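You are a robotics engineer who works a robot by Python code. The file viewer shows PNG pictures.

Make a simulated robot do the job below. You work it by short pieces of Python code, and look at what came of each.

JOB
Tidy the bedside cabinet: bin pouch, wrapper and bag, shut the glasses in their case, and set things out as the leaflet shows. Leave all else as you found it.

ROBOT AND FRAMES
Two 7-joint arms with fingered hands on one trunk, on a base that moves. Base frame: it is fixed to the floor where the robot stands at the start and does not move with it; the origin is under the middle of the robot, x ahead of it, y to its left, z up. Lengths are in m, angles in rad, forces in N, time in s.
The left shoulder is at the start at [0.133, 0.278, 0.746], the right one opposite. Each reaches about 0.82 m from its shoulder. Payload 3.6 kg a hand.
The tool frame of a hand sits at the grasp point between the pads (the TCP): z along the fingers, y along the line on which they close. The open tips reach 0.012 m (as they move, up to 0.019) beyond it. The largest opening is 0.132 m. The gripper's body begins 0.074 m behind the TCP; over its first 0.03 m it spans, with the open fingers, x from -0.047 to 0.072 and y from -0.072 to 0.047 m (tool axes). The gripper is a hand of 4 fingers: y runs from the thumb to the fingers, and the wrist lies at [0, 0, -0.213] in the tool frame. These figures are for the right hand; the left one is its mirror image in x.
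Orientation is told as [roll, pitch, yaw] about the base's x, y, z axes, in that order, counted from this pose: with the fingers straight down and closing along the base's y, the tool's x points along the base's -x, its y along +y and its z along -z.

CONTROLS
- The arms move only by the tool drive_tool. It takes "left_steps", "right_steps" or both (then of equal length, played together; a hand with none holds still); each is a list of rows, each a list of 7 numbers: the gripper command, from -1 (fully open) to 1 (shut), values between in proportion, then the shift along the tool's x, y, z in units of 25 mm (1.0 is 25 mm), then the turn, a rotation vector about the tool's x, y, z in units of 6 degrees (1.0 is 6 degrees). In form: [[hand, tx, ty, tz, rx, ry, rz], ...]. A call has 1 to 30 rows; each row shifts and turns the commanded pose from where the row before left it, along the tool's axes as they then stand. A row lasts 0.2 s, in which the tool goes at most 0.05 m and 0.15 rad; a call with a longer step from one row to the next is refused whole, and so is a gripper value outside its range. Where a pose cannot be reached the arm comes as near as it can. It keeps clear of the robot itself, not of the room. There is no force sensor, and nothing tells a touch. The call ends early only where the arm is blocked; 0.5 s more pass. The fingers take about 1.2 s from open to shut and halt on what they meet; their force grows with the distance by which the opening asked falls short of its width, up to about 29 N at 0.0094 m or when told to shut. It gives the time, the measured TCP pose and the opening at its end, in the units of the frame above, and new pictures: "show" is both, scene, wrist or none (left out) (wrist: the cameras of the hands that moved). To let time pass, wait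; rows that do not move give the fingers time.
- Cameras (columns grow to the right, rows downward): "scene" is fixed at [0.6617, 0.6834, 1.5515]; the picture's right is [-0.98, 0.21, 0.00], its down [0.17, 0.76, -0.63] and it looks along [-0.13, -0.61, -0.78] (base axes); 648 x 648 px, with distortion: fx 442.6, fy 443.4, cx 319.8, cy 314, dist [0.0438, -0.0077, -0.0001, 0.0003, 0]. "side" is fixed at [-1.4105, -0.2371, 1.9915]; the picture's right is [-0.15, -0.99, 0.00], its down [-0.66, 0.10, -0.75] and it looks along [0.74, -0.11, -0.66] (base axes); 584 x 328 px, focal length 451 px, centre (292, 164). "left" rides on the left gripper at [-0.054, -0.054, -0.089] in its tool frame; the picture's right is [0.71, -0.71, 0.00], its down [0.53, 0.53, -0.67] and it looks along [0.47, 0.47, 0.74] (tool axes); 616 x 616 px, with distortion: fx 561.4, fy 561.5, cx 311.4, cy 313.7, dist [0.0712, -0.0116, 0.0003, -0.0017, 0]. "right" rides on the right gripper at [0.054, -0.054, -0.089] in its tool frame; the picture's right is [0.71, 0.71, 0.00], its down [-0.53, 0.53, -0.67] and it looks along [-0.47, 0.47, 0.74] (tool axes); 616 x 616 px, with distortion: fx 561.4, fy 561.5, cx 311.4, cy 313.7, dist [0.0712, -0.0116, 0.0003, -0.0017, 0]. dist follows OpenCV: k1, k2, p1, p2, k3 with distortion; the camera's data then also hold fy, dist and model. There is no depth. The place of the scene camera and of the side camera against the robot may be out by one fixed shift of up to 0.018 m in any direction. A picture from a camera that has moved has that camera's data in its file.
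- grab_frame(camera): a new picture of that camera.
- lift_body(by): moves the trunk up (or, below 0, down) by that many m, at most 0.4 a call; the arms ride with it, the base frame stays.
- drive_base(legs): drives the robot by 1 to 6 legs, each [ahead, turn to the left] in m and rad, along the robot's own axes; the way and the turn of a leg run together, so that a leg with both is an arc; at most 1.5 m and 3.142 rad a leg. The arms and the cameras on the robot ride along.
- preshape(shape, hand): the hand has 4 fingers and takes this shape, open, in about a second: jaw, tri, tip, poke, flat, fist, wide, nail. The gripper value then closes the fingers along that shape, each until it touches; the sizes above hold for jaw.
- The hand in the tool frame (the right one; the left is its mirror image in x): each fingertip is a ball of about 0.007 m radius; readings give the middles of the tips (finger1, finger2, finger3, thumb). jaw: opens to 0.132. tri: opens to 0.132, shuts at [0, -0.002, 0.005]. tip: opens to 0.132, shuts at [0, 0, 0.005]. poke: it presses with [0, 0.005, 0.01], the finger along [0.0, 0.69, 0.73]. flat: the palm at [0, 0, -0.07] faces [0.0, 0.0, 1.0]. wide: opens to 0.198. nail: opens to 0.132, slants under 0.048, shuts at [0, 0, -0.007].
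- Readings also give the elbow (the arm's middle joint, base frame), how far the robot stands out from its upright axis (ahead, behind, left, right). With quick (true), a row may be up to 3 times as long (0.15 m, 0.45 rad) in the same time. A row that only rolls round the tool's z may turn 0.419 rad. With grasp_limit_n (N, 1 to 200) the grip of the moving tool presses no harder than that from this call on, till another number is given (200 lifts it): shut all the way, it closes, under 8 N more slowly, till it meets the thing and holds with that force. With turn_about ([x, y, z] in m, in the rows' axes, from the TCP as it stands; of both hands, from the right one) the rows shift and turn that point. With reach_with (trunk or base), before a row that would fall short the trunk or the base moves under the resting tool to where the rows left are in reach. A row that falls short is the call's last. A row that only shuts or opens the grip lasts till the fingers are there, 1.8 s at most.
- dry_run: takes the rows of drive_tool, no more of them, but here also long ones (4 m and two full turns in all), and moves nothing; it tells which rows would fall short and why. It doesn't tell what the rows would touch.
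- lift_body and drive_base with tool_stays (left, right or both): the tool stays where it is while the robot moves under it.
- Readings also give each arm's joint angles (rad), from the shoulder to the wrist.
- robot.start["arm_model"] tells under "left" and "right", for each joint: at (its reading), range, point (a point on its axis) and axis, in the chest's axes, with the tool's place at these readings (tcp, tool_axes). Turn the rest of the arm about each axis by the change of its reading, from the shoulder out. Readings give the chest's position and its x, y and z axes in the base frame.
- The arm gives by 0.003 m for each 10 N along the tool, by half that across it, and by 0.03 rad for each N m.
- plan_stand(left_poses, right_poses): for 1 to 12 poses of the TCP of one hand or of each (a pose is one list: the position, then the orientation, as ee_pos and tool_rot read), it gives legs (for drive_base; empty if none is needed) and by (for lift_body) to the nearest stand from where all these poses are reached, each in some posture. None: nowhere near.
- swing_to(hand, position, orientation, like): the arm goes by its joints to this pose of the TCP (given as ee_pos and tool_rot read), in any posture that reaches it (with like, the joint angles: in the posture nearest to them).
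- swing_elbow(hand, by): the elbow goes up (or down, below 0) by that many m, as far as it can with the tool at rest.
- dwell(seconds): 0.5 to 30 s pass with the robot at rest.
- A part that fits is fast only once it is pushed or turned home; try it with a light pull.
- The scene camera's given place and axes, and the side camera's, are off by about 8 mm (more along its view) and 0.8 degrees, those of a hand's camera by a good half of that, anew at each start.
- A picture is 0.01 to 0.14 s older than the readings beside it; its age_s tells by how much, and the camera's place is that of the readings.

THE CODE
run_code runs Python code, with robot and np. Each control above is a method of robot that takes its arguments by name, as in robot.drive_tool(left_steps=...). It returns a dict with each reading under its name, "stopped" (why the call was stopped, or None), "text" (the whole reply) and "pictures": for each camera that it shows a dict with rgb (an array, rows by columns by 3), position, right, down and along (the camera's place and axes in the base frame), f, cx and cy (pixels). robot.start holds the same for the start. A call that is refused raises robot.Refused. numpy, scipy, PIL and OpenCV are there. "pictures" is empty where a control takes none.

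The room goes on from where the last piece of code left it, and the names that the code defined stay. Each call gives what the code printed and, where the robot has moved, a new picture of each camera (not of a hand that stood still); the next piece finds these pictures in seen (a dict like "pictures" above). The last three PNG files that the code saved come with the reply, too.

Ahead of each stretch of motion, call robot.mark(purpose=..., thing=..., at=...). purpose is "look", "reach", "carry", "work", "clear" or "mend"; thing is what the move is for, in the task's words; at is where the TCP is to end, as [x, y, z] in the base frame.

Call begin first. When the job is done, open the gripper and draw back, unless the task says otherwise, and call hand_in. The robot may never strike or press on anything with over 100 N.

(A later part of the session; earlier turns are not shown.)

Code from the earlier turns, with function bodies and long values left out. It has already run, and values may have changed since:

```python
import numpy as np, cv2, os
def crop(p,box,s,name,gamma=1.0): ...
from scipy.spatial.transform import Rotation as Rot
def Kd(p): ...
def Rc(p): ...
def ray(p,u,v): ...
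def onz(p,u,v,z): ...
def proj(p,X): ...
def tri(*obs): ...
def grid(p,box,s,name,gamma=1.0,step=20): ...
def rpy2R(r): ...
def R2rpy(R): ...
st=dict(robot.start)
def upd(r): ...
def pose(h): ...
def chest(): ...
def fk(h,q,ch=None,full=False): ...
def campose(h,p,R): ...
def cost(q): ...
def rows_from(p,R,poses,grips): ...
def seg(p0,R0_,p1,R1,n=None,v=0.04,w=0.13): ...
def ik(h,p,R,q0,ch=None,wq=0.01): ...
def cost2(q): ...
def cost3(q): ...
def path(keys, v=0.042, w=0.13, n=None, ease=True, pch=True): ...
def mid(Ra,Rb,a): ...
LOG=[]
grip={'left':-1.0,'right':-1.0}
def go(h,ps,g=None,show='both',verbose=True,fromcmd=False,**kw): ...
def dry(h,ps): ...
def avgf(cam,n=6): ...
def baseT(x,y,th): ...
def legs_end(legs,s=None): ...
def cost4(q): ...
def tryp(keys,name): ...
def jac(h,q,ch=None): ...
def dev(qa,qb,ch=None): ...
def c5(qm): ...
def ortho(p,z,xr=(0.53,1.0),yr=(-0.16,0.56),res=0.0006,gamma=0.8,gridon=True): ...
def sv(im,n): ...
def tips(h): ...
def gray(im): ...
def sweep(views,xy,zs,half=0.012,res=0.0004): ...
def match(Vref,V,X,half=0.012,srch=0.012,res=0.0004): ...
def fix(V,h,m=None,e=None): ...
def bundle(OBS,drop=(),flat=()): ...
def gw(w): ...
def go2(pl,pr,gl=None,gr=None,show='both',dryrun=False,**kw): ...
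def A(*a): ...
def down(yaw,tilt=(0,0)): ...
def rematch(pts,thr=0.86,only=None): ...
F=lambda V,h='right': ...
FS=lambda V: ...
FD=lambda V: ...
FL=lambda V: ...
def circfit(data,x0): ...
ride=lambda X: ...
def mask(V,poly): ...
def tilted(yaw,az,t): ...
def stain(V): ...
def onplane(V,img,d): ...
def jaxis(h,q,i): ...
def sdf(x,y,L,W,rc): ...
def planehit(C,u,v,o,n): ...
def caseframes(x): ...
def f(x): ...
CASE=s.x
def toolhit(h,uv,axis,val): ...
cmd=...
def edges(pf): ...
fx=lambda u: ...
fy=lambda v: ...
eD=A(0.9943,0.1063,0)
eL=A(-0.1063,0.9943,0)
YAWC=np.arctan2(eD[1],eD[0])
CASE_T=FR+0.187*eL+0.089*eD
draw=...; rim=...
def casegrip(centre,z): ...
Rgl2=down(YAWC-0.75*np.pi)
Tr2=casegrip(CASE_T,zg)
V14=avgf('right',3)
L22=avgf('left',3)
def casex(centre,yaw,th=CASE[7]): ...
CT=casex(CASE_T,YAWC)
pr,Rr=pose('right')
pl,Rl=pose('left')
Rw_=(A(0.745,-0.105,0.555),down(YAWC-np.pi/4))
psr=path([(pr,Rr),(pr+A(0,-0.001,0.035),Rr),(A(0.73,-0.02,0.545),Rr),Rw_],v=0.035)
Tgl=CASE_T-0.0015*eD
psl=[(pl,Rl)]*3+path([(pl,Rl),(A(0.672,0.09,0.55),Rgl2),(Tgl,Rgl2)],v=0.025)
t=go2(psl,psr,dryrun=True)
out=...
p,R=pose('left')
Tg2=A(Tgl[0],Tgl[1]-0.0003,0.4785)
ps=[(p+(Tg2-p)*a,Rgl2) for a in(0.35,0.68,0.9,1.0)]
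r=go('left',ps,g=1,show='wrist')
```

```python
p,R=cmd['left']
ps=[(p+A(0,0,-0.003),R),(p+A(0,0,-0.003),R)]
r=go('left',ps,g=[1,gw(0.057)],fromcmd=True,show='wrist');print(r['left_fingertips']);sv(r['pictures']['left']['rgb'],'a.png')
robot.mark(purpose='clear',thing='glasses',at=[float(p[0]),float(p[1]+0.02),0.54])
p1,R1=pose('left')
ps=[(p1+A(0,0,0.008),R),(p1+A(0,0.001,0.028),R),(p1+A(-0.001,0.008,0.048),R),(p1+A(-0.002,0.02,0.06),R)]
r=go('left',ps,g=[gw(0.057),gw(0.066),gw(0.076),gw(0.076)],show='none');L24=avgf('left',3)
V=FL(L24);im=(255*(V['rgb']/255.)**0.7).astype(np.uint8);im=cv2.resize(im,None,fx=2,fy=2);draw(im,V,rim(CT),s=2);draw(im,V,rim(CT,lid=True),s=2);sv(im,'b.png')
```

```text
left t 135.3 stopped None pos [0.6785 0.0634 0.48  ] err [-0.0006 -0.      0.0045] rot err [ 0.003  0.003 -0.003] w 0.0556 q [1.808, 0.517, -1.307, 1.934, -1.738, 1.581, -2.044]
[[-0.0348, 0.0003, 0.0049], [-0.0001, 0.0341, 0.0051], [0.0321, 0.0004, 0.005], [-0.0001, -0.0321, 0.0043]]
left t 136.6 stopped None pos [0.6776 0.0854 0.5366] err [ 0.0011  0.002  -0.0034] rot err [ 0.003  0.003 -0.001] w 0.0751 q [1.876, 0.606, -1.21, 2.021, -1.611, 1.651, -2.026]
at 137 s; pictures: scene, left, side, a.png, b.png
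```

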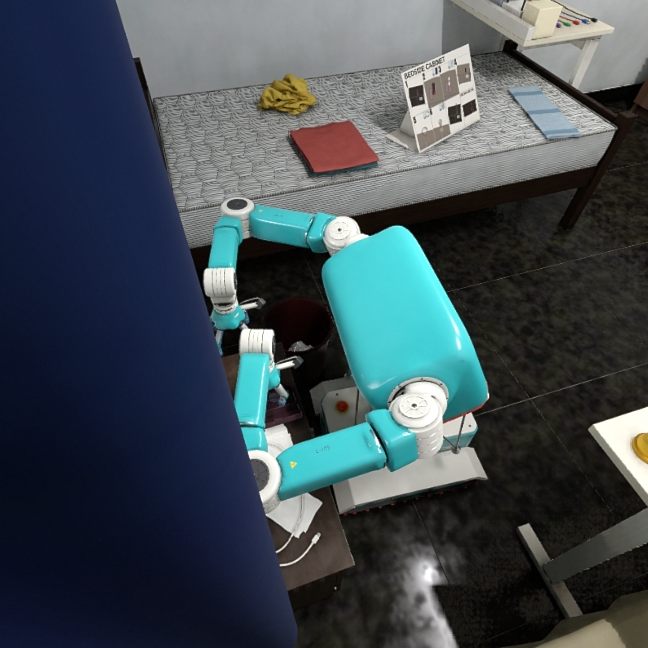

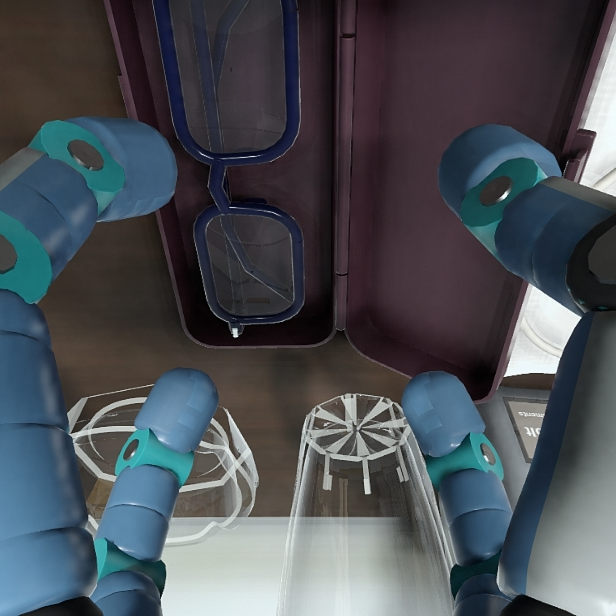

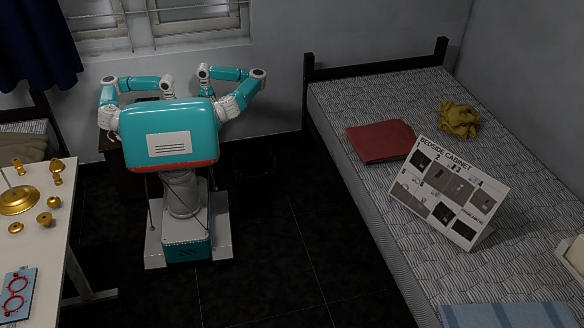

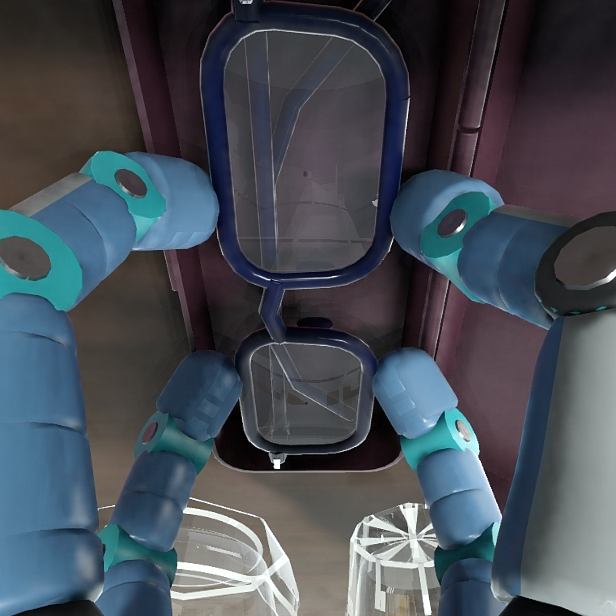

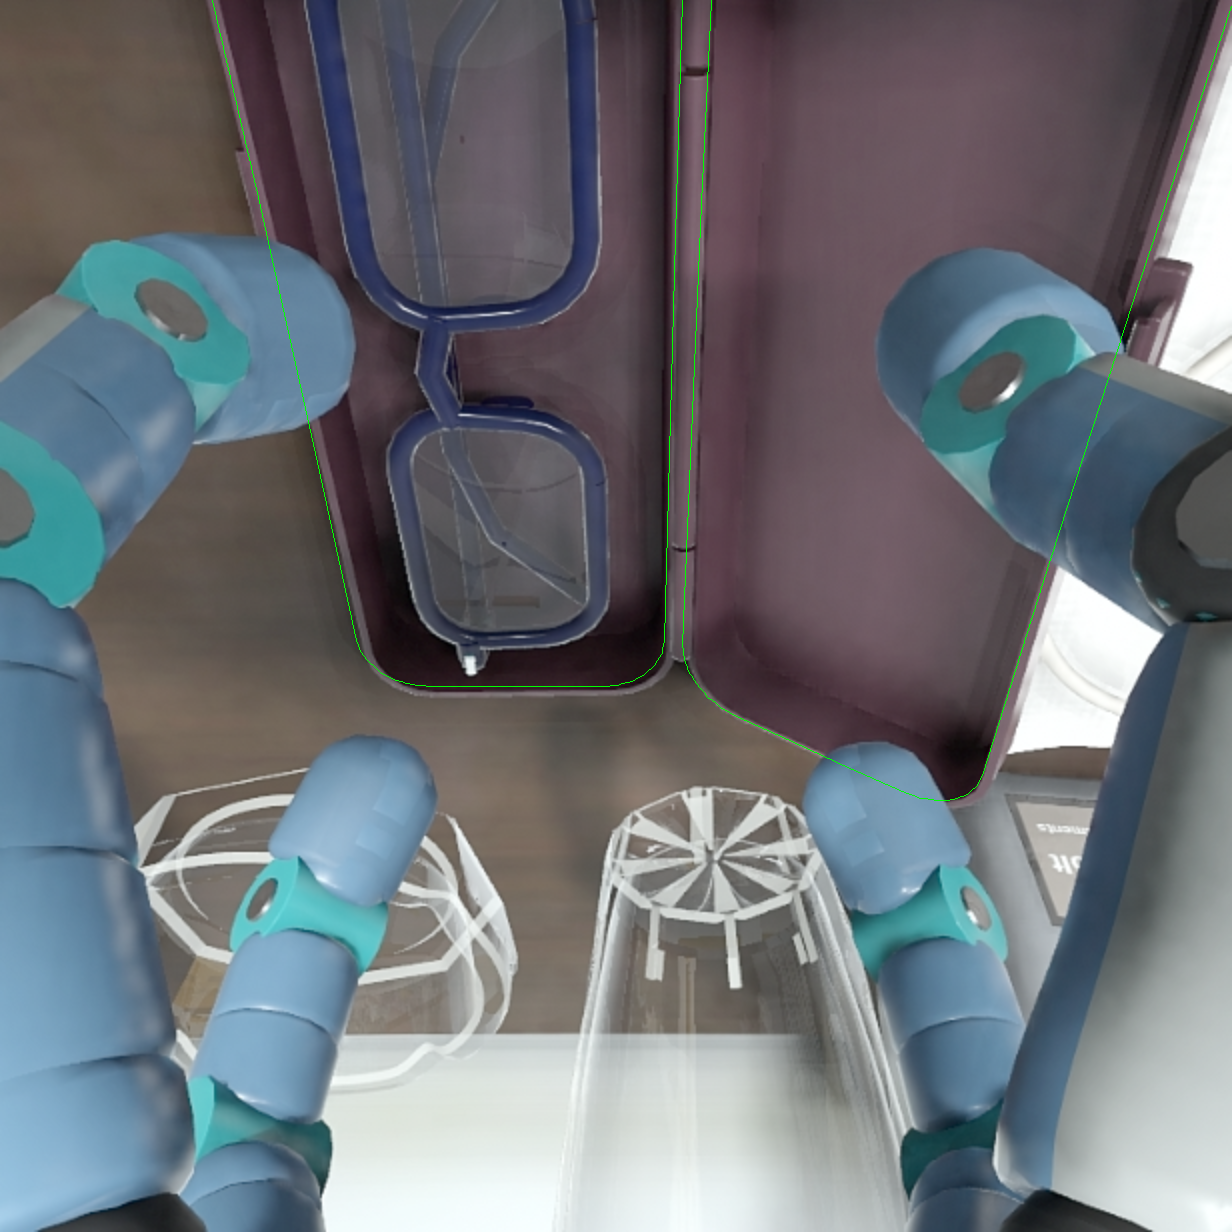

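```python
print('glasses',onz(V,236,331,0.4718),onz(V,216,186,0.4745),np.linalg.norm(onz(V,236,331,0.4718)-onz(V,216,186,0.4745)))
EZ=A(0,0,1);C0=CASE_T*A(1,1,0)
def hookpose(s,z,t=np.radians(10),al=0.0,lat=0.0315):
    Rh=Rot.from_rotvec(-t*eD).as_matrix()@Rgl2
    assert Rh[:,2]@eL<=1e-6
    hk=C0+s*eL+al*eD+z*EZ
    return hk-lat*(np.cos(t)*eL-np.sin(t)*EZ)-0.005*Rh[:,2],Rh
arc=lambda phi,rho=0.0565:(0.0315-rho*np.cos(np.radians(phi)),0.470+rho*np.sin(np.radians(phi)))
p,R=pose('left')
app=path([(p,R),hookpose(0.101,0.527,al=-0.004),hookpose(0.108,0.503,al=-0.004),hookpose(0.105,0.482,al=-0.004)],v=0.022)
st1=[hookpose(s,z,al=-0.004) for s,z in[(0.098,0.4815),(0.0925,0.486),(0.087,0.493),(0.081,0.501),(0.072,0.511),arc(123)]]
t=dry('left',app+st1);print(len(app),t);print(app[-1][0],ik('left',*app[-1],np.array(st['left_joint angles']))[0],fk('left',ik('left',*app[-1],np.array(st['left_joint angles']))[0],full=True)[2][3])
robot.mark(purpose='reach',thing='case lid',at=app[-1][0].tolist())
if 'short' not in t:
    r=go('left',app,g=gw(0.076),show='wrist');print(r['left_elbow'],[((x-C0)@eL).round(4) for x in tips('left')],tips('left')[:,2]);L25=r['pictures']['left'];sv(L25['rgb'],'a.png')
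    robot.mark(purpose='work',thing='case lid',at=hookpose(-0.02,0.491)[0].tolist())
    if not r['stopped'] and np.linalg.norm(pose('left')[0]-app[-1][0])<0.005:
        r=go('left',st1,fromcmd=True,show='none');L26=avgf('left',2)
        V=FL(L26);im=(255*(V['rgb']/255.)**0.7).astype(np.uint8);im=cv2.resize(im,None,fx=1.5,fy=1.5);draw(im,V,rim(CT),s=1.5);draw(im,V,rim(casex(CASE_T,YAWC,np.radians(100)),lid=True),s=1.5);sv(im,'b.png')
```

```text
glasses [0.7483 0.0636 0.4718] [0.6851 0.0569 0.4745] 0.063668233141761
6 every row is in reach
[0.6687 0.1379 0.4924] [ 1.6559  0.8614 -1.2067  2.2594 -1.7911  1.4513 -2.0934] [0.6808 0.4636 0.693 ]
left t 138.2 stopped None pos [0.6682 0.1351 0.492 ] err [-0.0005 -0.0028 -0.0004] rot err [-0.002 -0.002  0.005] w 0.0751 q [1.648, 0.855, -1.19, 2.264, -1.796, 1.468, -2.086]
[0.6817, 0.4625, 0.693] [np.float64(0.04), np.float64(0.0403), np.float64(0.1026), np.float64(0.1018)] [0.4917 0.4922 0.4812 0.4805]
left t 140.0 stopped None pos [0.6733 0.0918 0.5278] err [ 0.0001 -0.0036  0.    ] rot err [-0.001 -0.001  0.004] w 0.0752 q [1.759, 0.723, -1.152, 2.168, -1.714, 1.527, -2.032]
at 140 s; pictures: scene, left, side, a.png, b.png
```

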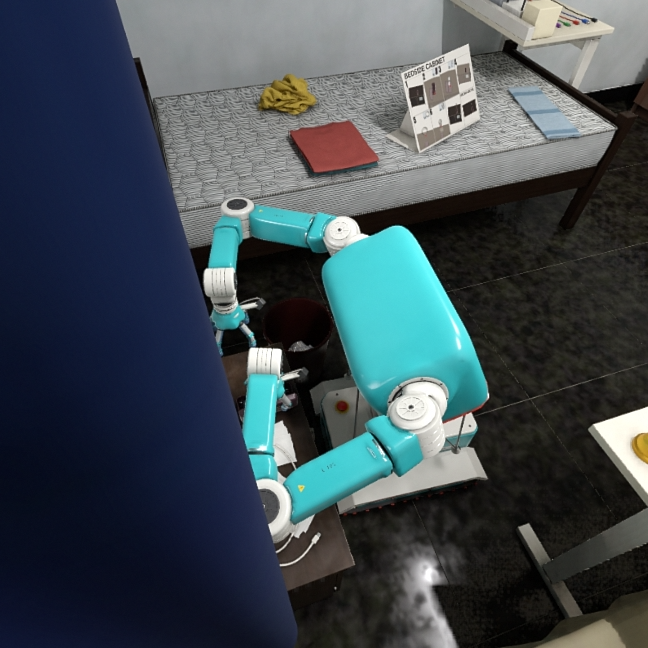

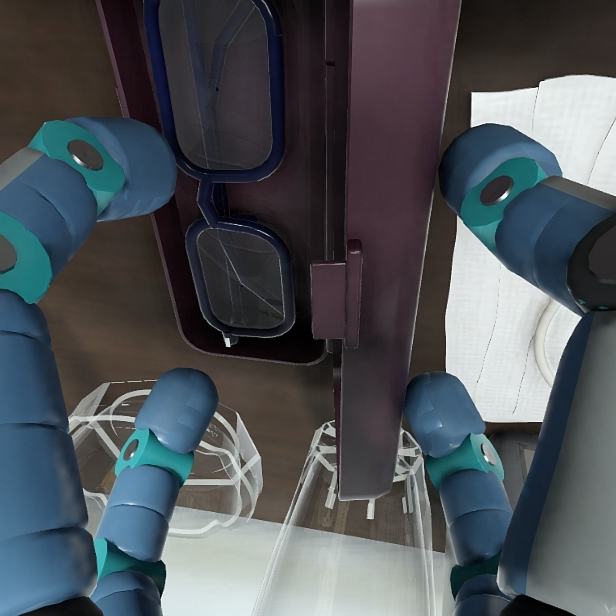

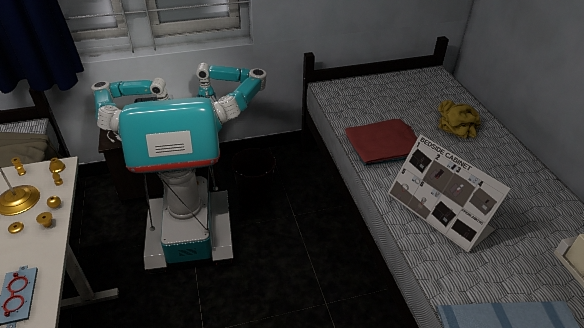

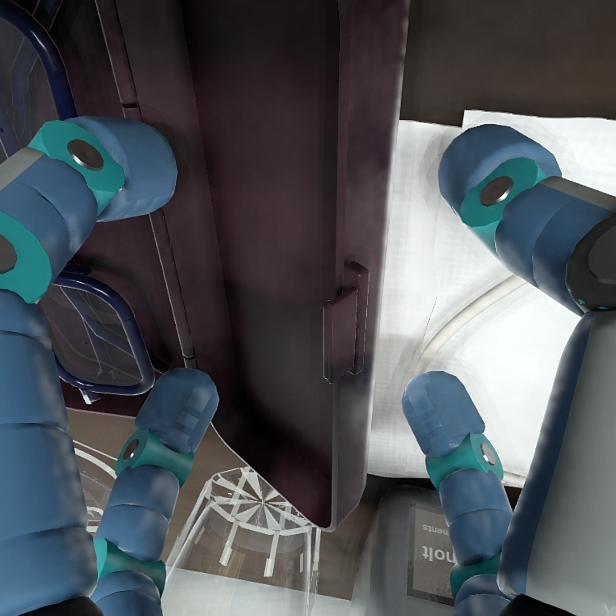

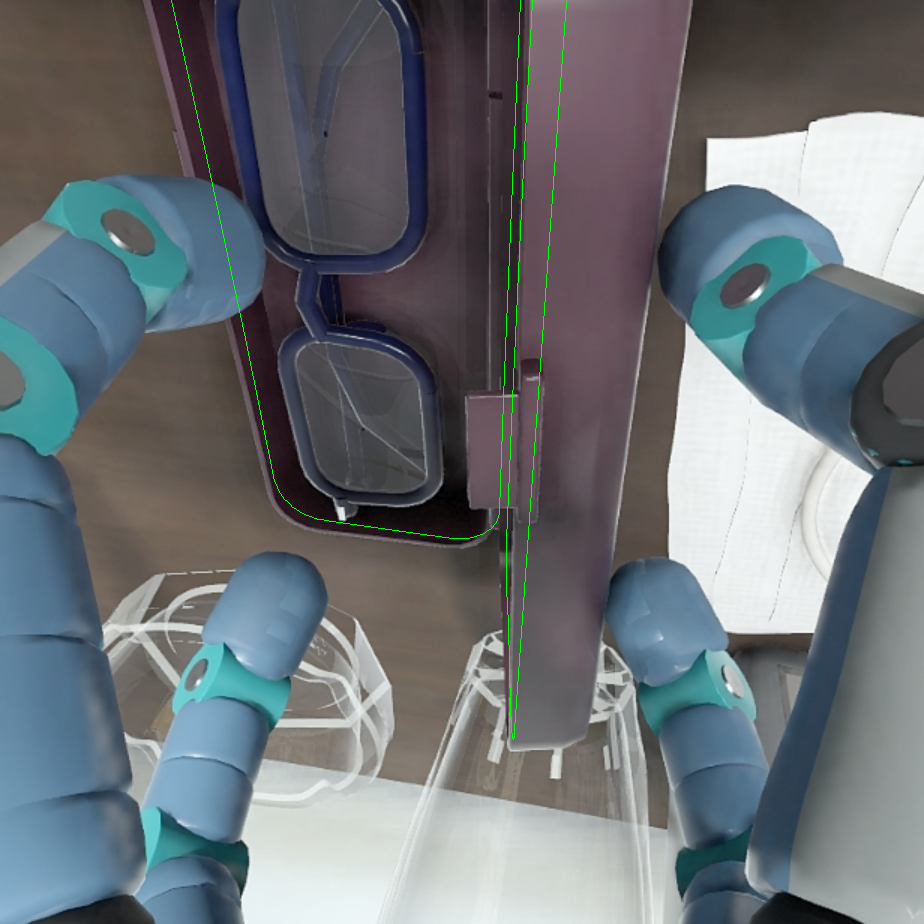

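```python
st2=[hookpose(*arc(ph,rho),al=-0.004) for ph,rho in[(112,0.055),(100,0.0535),(88,0.0525)]]
print(dry('left',st2))
r=go('left',st2,fromcmd=True,show='none');L27=avgf('left',2)
V=FL(L27);im=(255*(V['rgb']/255.)**0.7).astype(np.uint8);im=cv2.resize(im,None,fx=1.5,fy=1.5);draw(im,V,rim(CT),s=1.5);draw(im,V,rim(casex(CASE_T,YAWC,np.radians(63)),lid=True),s=1.5);sv(im,'b.png')
```

```text
every row is in reach
left t 141.0 stopped None pos [0.6774 0.0589 0.5342] err [ 0.0007 -0.0041  0.0013] rot err [-0.001 -0.001  0.003] w 0.0752 q [1.805, 0.62, -1.161, 2.072, -1.712, 1.538, -2.018]
at 141 s; pictures: scene, left, side, b.png
```

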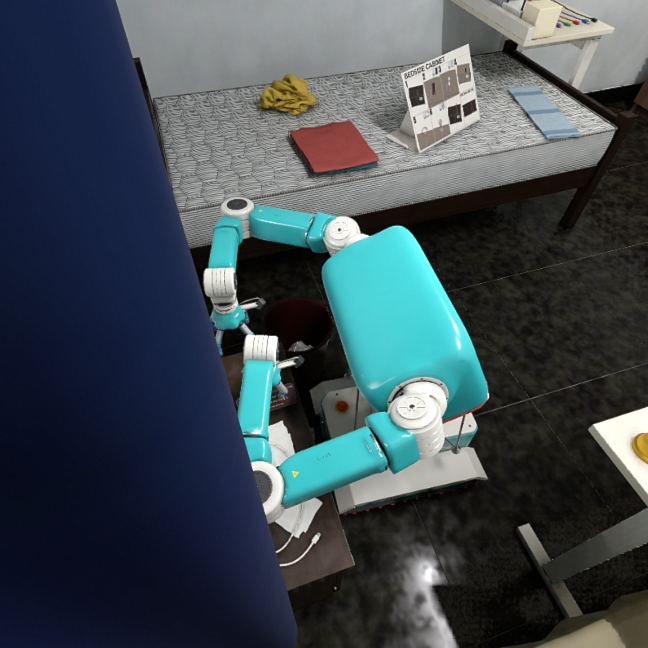

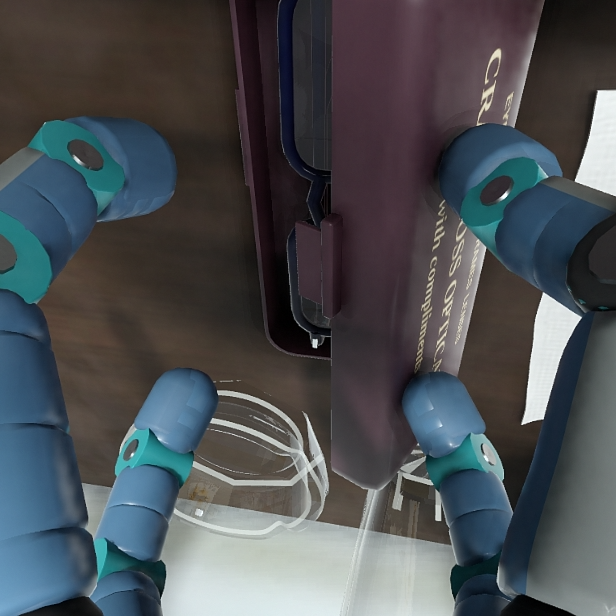

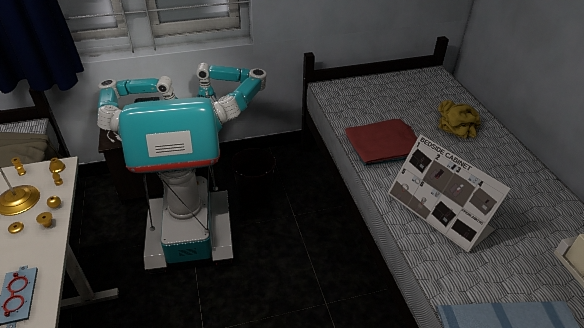

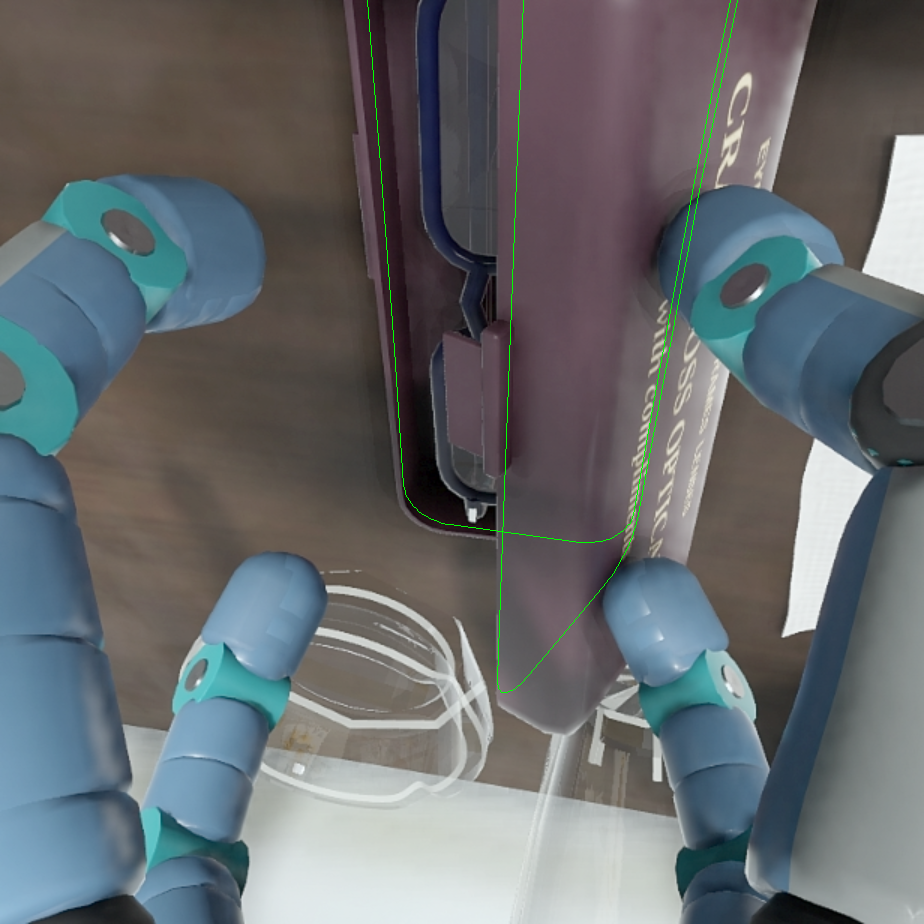

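```python
pts=[arc(ph,0.053) for ph in(75,62,50,39,31)]+[(-0.0165,0.4935)]
st3=[hookpose(s+0.002,z,al=-0.003) for s,z in pts];t=dry('left',st3);print(t)
if 'short' not in t:
    r=go('left',st3,fromcmd=True,show='none');L28=avgf('left',2);print([((x-C0)@eL).round(4) for x in tips('left')],tips('left')[:,2],r['left_fingertips'])
    V=FL(L28);im=(255*(V['rgb']/255.)**0.7).astype(np.uint8);im=cv2.resize(im,None,fx=2,fy=2);draw(im,V,rim(CT),s=2);sv(im,'b.png')
```

```text
every row is in reach
left t 142.5 stopped None pos [0.6827 0.0169 0.5052] err [ 0.0003 -0.0023  0.0013] rot err [-0.001 -0.001  0.004] w 0.0756 q [1.801, 0.48, -1.225, 1.922, -1.787, 1.499, -2.032]
[np.float64(-0.079), np.float64(-0.0788), np.float64(-0.0165), np.float64(-0.0166)] [0.5049 0.5053 0.4944 0.4945] [[-0.0447, -0.0003, 0.0058], [-0.0001, 0.0445, 0.0055], [0.0446, -0.0003, 0.0054], [-0.0001, -0.0452, 0.0052]]
at 143 s; pictures: scene, left, side, b.png
```

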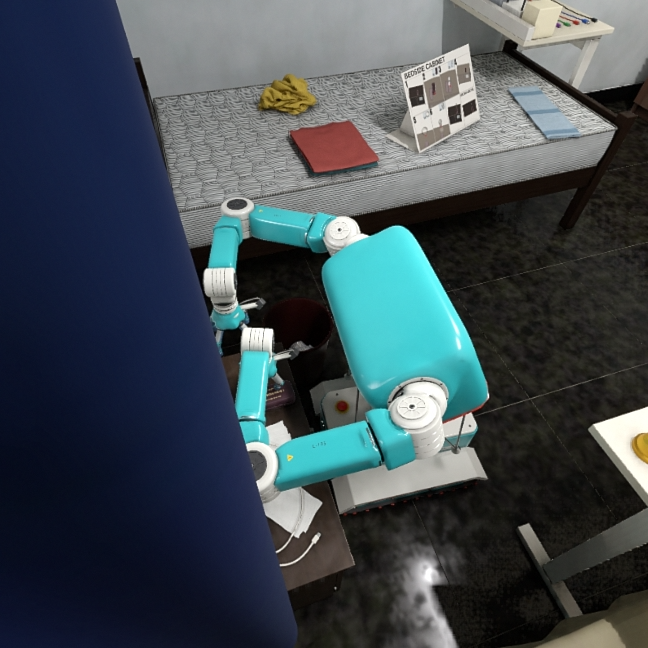

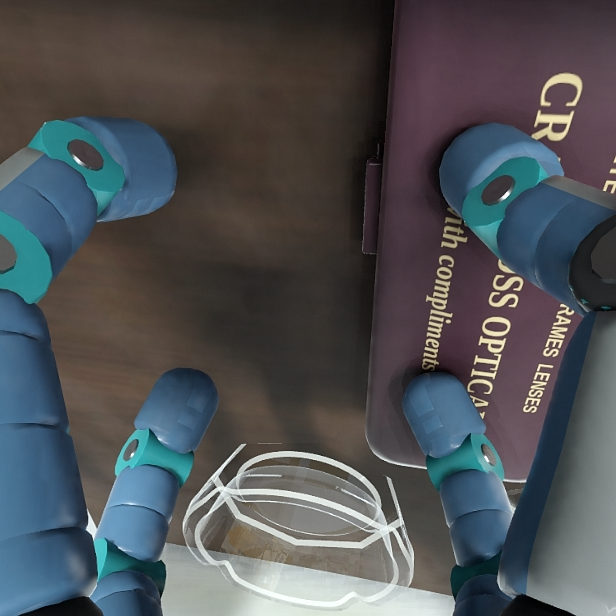

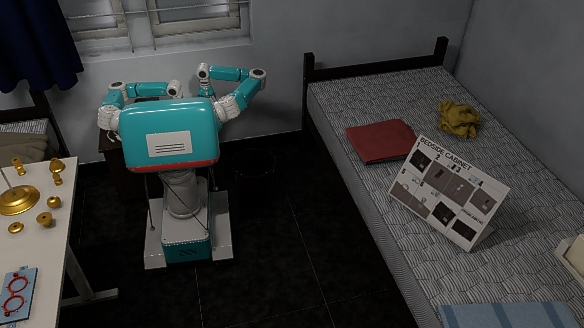

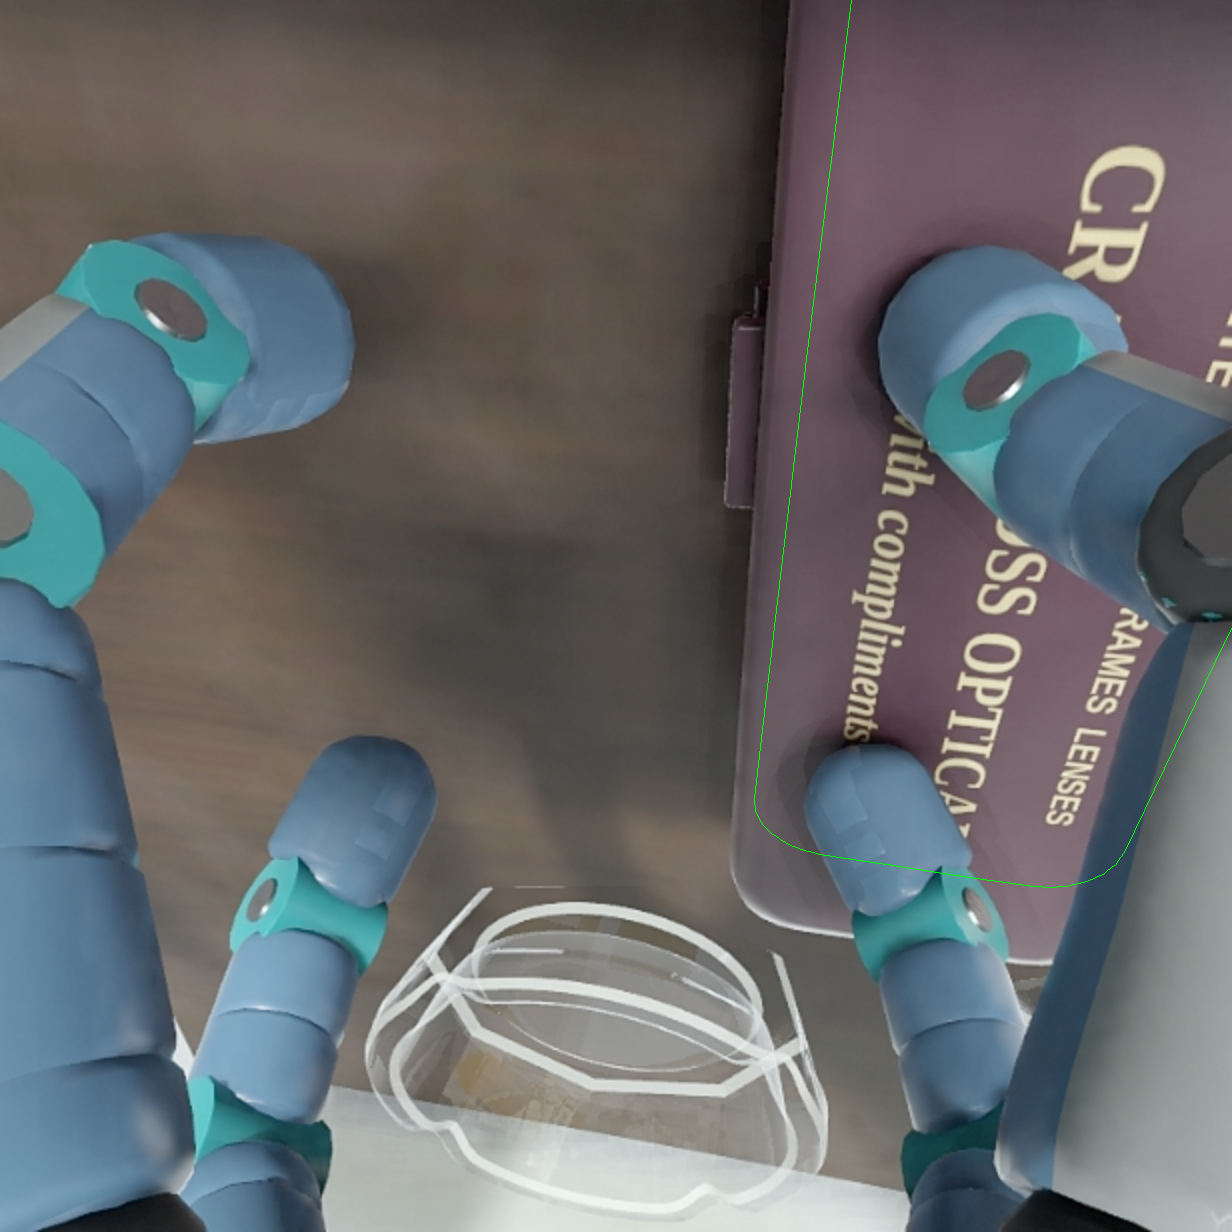

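```python
p,R=cmd['left']
r=go('left',[(p+A(0,0,-0.0025),R),(p+A(0,0,-0.005),R)],fromcmd=True,show='none');L29=avgf('left',2);print([((x-C0)@eL).round(4) for x in tips('left')],tips('left')[:,2],r['left_fingertips'])
sv(np.hstack([cv2.resize((255*(V['rgb'][100:300,310:460]/255.)**0.55).astype(np.uint8),None,fx=4,fy=4,interpolation=cv2.INTER_CUBIC) for V in(L28,L29)]),'b.png')
```

```text
left t 143.3 stopped None pos [0.6839 0.0161 0.5043] err [ 0.0015 -0.0031  0.0054] rot err [ 0.005 -0.007  0.006] w 0.0755 q [1.801, 0.476, -1.229, 1.918, -1.791, 1.501, -2.032]
[np.float64(-0.08), np.float64(-0.0797), np.float64(-0.0173), np.float64(-0.0189)] [0.5037 0.5044 0.4938 0.4935] [[-0.0447, -0.0003, 0.0058], [-0.0001, 0.0445, 0.0055], [0.0446, -0.0003, 0.0054], [-0.0005, -0.0437, 0.0055]]
at 143 s; pictures: scene, side, b.png
```

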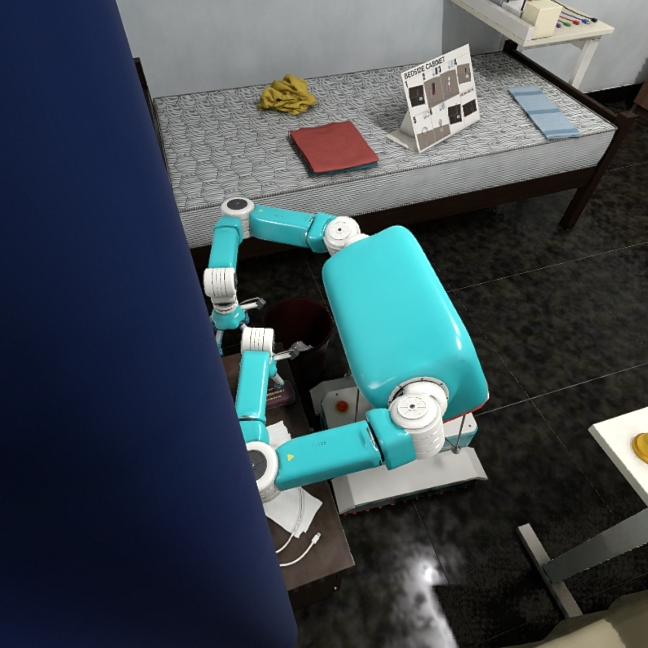

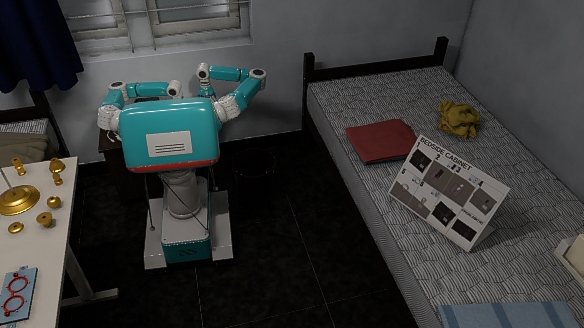

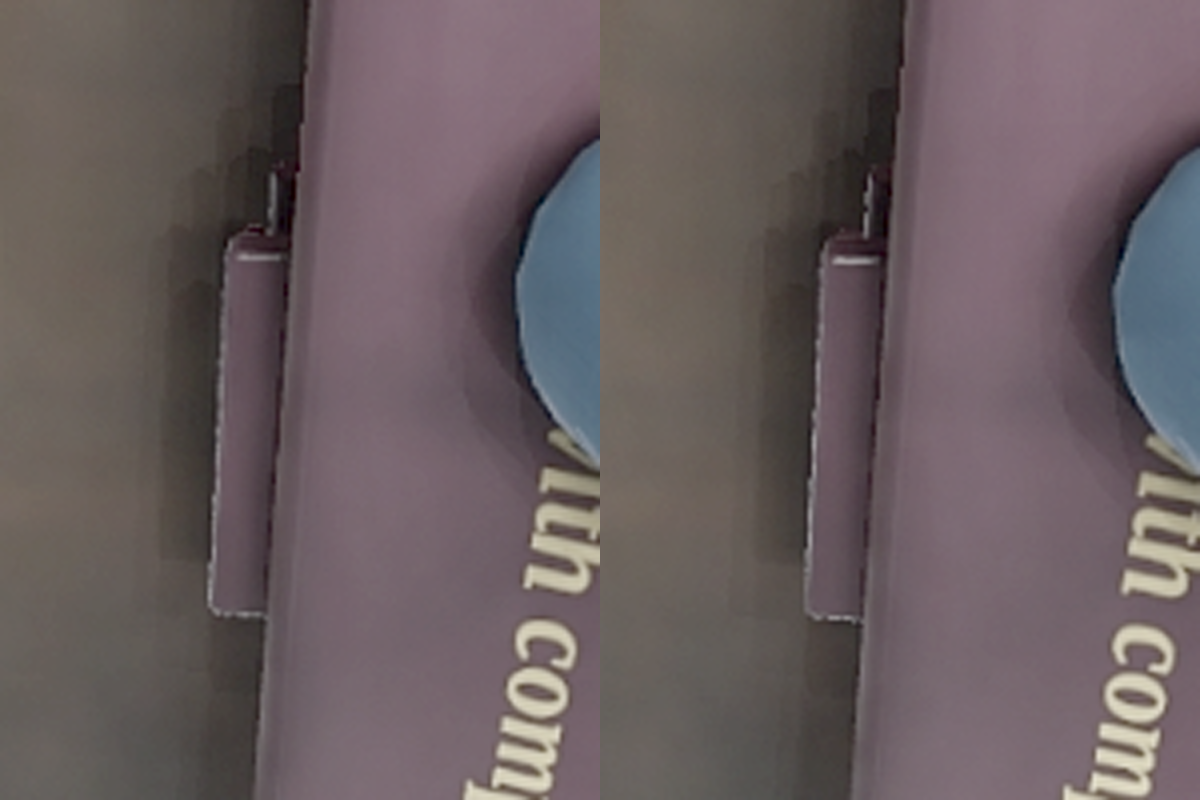

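```python
def sz(X): return A((X-C0)@eL,X[2])
def ray2(V,u,v):
    o,r_=ray(V,u,v);d=A(r_@eL,r_[2]);return sz(o),d/np.linalg.norm(d)
def subedge(V,v,u0,u1):
    row=V['f32'][v-2:v+3].mean((0,2));g=np.abs(np.gradient(row));i=u0+np.argmax(g[u0:u1]);return i
def balls(r):
    p=np.array(r['left_ee_pos']);R=rpy2R(r['left_tool_rot']);T=p+np.array(r['left_fingertips'])@R.T;return (sz(T[2])+sz(T[3]))/2
for nm,V,rr,wall,lidrim in(('L26',L26,LOG[-4],[(120,120),(163,260)],[(349,100),(343,360)]),('L27',L27,LOG[-3],[(237,70),(259,260)],[(332,100),(332,380)])):
    Vf=FL(V);w=np.mean([sz(onz(Vf,u,v,0.4701))[0] for u,v in wall]);Hh=A(w+0.0305+0.0314,0.4701)
    ths=[]
    for u,v in lidrim:
        o,d=ray2(Vf,u,v);b=(o-Hh)@d;c=(o-Hh)@(o-Hh)-0.0619**2;tt=-b-np.sqrt(b*b-c);X=o+tt*d-Hh;ths.append(np.arctan2(X[1],-X[0]))
    th=np.mean(ths);B=balls(rr)-Hh
    print(nm,'outer wall s',round(w,4),'theta',np.degrees(ths).round(1),'ball n',B@A(np.sin(th),np.cos(th)),'a',B@A(-np.cos(th),np.sin(th)))
print('now',balls(LOG[-2])-Hh,balls(LOG[-1])-Hh)
grid(L26,(290,200,470,520),4,'a.png',0.55,10)
grid(L27,(220,60,420,500),3,'b.png',0.55,10)
```

```text
L26 outer wall s -0.0343 theta [100.3 101.6] ball n 0.021529711379203516 a 0.05163551356004861
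L27 outer wall s -0.0324 theta [63.2 65.1] ball n 0.019436471655405473 a 0.049458060462619864
now [-0.0461  0.0243] [-0.0476  0.0236]
at 143 s; pictures: a.png, b.png
```

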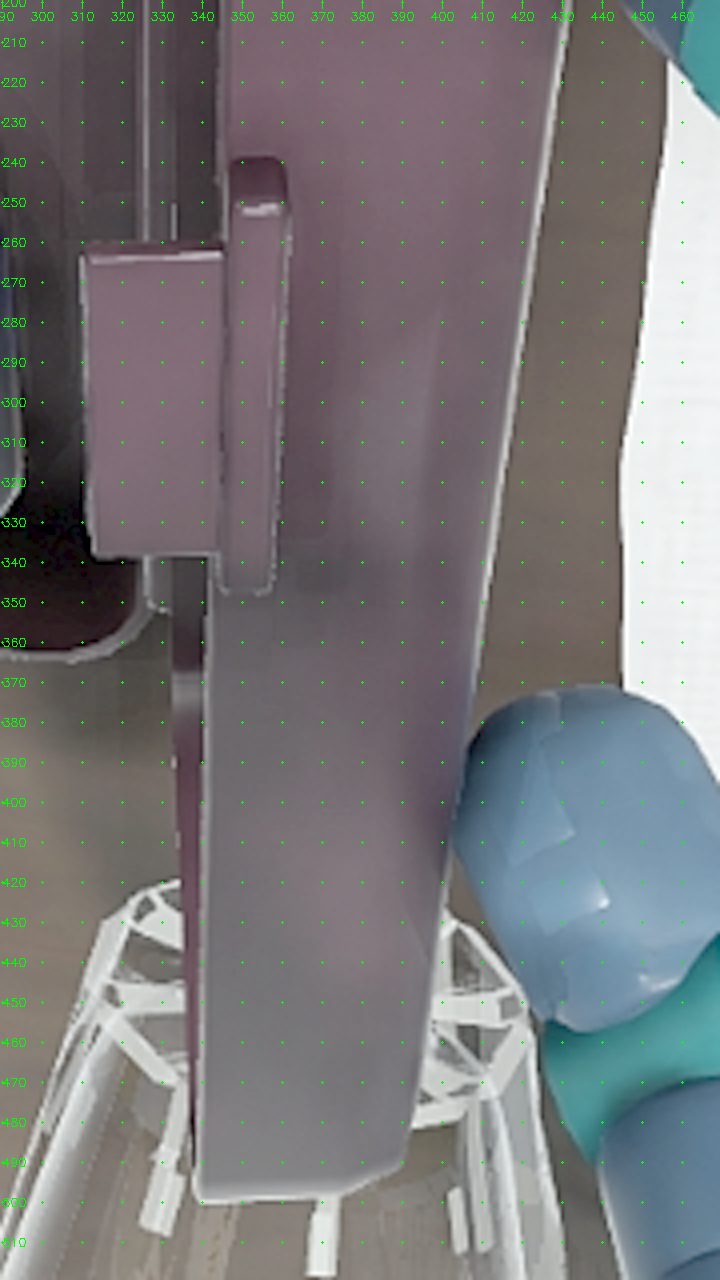

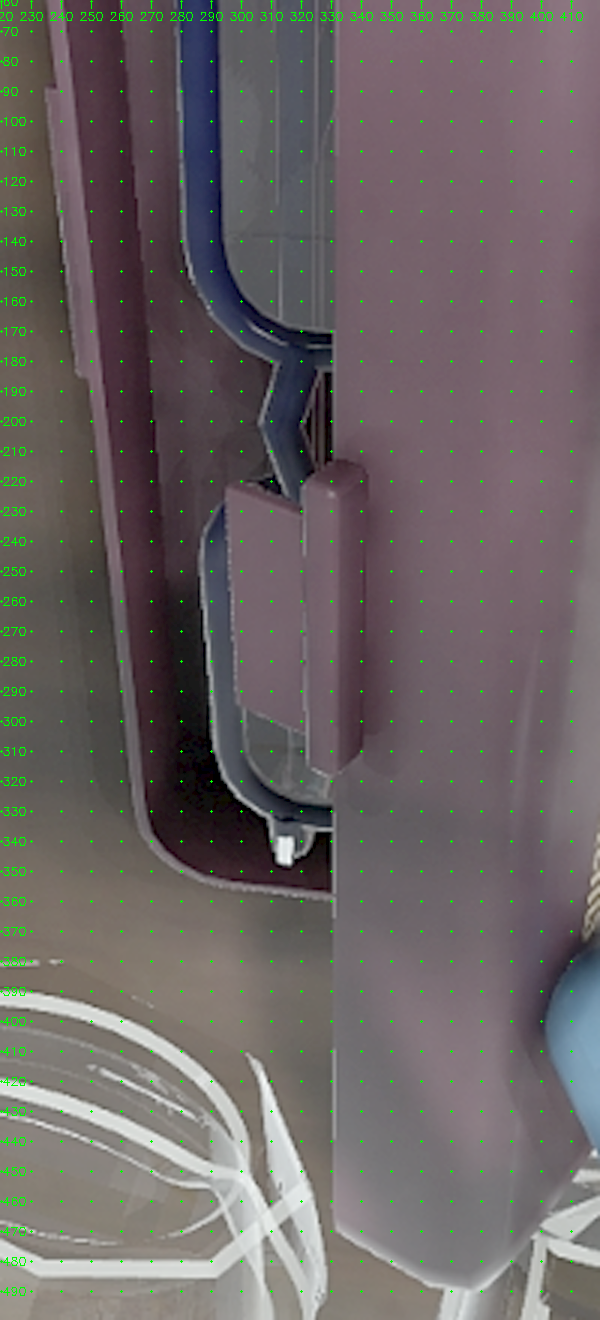

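```python
p,R=cmd['left']
r=go('left',[(p+A(0,0,-0.002),R),(p+A(0,0,-0.004),R)],fromcmd=True,show='none');L30=avgf('left',2);print([((x-C0)@eL).round(4) for x in tips('left')],tips('left')[:,2],r['left_fingertips'])
sv(np.hstack([cv2.resize((255*(V['rgb'][100:300,310:460]/255.)**0.55).astype(np.uint8),None,fx=4,fy=4,interpolation=cv2.INTER_CUBIC) for V in(L29,L30)]),'b.png')
```

```text
left t 144.2 stopped None pos [0.6838 0.016  0.5041] err [ 0.0014 -0.0032  0.0092] rot err [ 0.012 -0.001  0.001] w 0.0753 q [1.805, 0.471, -1.229, 1.909, -1.784, 1.504, -2.037]
[np.float64(-0.0799), np.float64(-0.08), np.float64(-0.0175), np.float64(-0.0187)] [0.5034 0.5038 0.4937 0.4937] [[-0.0447, -0.0003, 0.0058], [-0.0001, 0.0445, 0.0055], [0.0446, -0.0003, 0.0054], [-0.0005, -0.0437, 0.0055]]
at 144 s; pictures: scene, side, b.png
```

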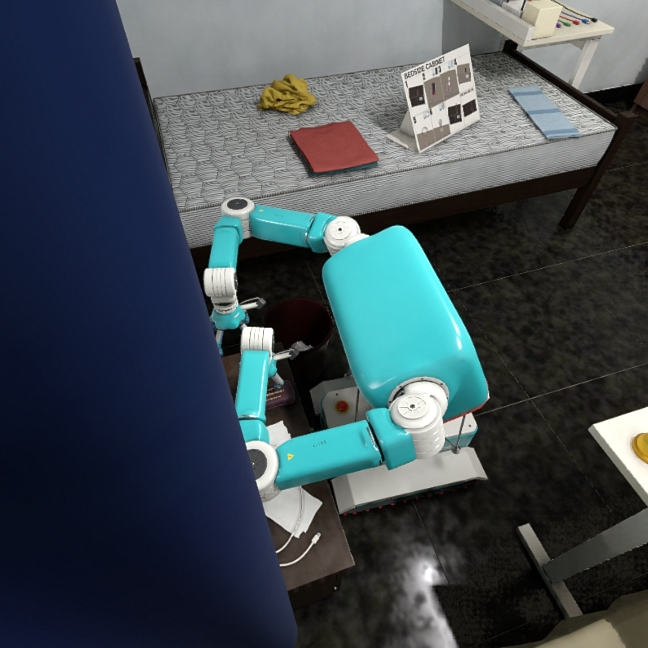

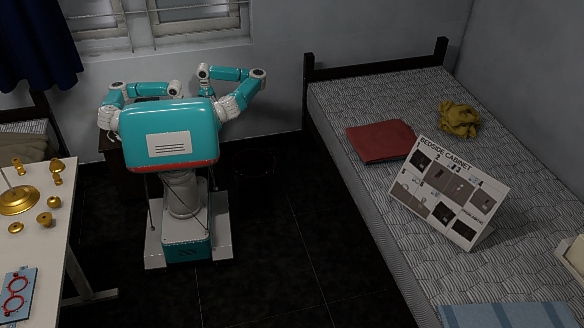

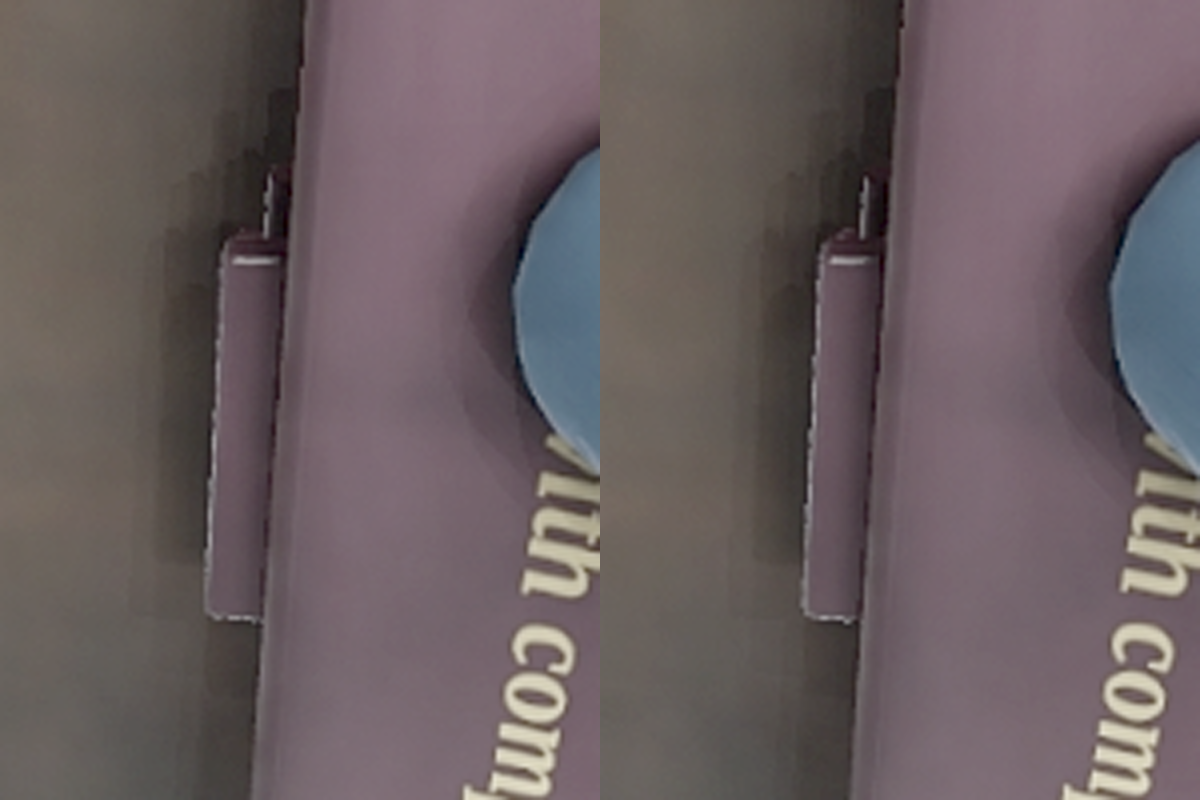

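```python
TUM=A(0.8232,0.1238,0.45)
pl,Rl=pose('left');pl_c=pl-A(0,0,0.008)   # commanded pose lies 8 mm lower while pressing
pr,Rr=pose('right');Rd=down(YAWC+np.pi/4)
psl=path([(pl_c,Rl),(pl+A(0,0.004,0.03),Rl),(A(0.72,0.075,0.598),mid(Rl,Rgl2,0.8)),(A(TUM[0],TUM[1],0.612),Rgl2)],v=0.033)
psr=[(pr,Rr)]*2+path([(pr,Rr),(A(0.735,-0.075,0.54),Rd)],n=12,ease=False)
n_=len(psr);psl=path([(pl_c,Rl),(pl+A(0,0.004,0.03),Rl),(A(0.72,0.075,0.598),mid(Rl,Rgl2,0.8)),(A(TUM[0],TUM[1],0.612),Rgl2)],n=n_-2)+[(A(TUM[0],TUM[1],0.612),Rgl2)]*2
rl=rows_from(pl_c,Rl,psl,[gw(0.076)]*3+np.linspace(gw(0.08),gw(0.10),n_-3).tolist());rr_=rows_from(pr,Rr,psr,[-1]*n_)
t=robot.dry_run(left_steps=rl,right_steps=rr_)['text'];print(t)
robot.mark(purpose='reach',thing='tumbler',at=[float(TUM[0]),float(TUM[1]),0.561])
if 'short' not in t:
    r=upd(robot.drive_tool(left_steps=rl,right_steps=rr_));LOG.append(r);grip.update(left=gw(0.10),right=-1.0);cmd.update(left=psl[-1],right=psr[-1])
    print(r['stopped'],pose('left')[0]-psl[-1][0],pose('right')[0]-psr[-1][0],r['left_elbow'],r['left_grip_width'])
    V16=avgf('right',6);L31=avgf('left',4)
    crop(V16,(140,130,616,480),2.8,'a.png',0.55)
```

```text
every row is in reach
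left fingertips at the last pose, as now bent (base frame): [[0.793, 0.092, 0.604], [0.855, 0.1, 0.604], [0.849, 0.163, 0.604], [0.787, 0.155, 0.604]]
right fingertips at the last pose, as now bent (base frame): [[0.697, -0.123, 0.536], [0.687, -0.037, 0.536], [0.774, -0.027, 0.536], [0.783, -0.114, 0.535]]
None [-0.0029  0.0023 -0.0022] [-0.0007 -0.0006  0.0008] [0.7067, 0.3935, 0.7659] 0.0987
at 147 s; pictures: scene, right, left, side, a.png
```

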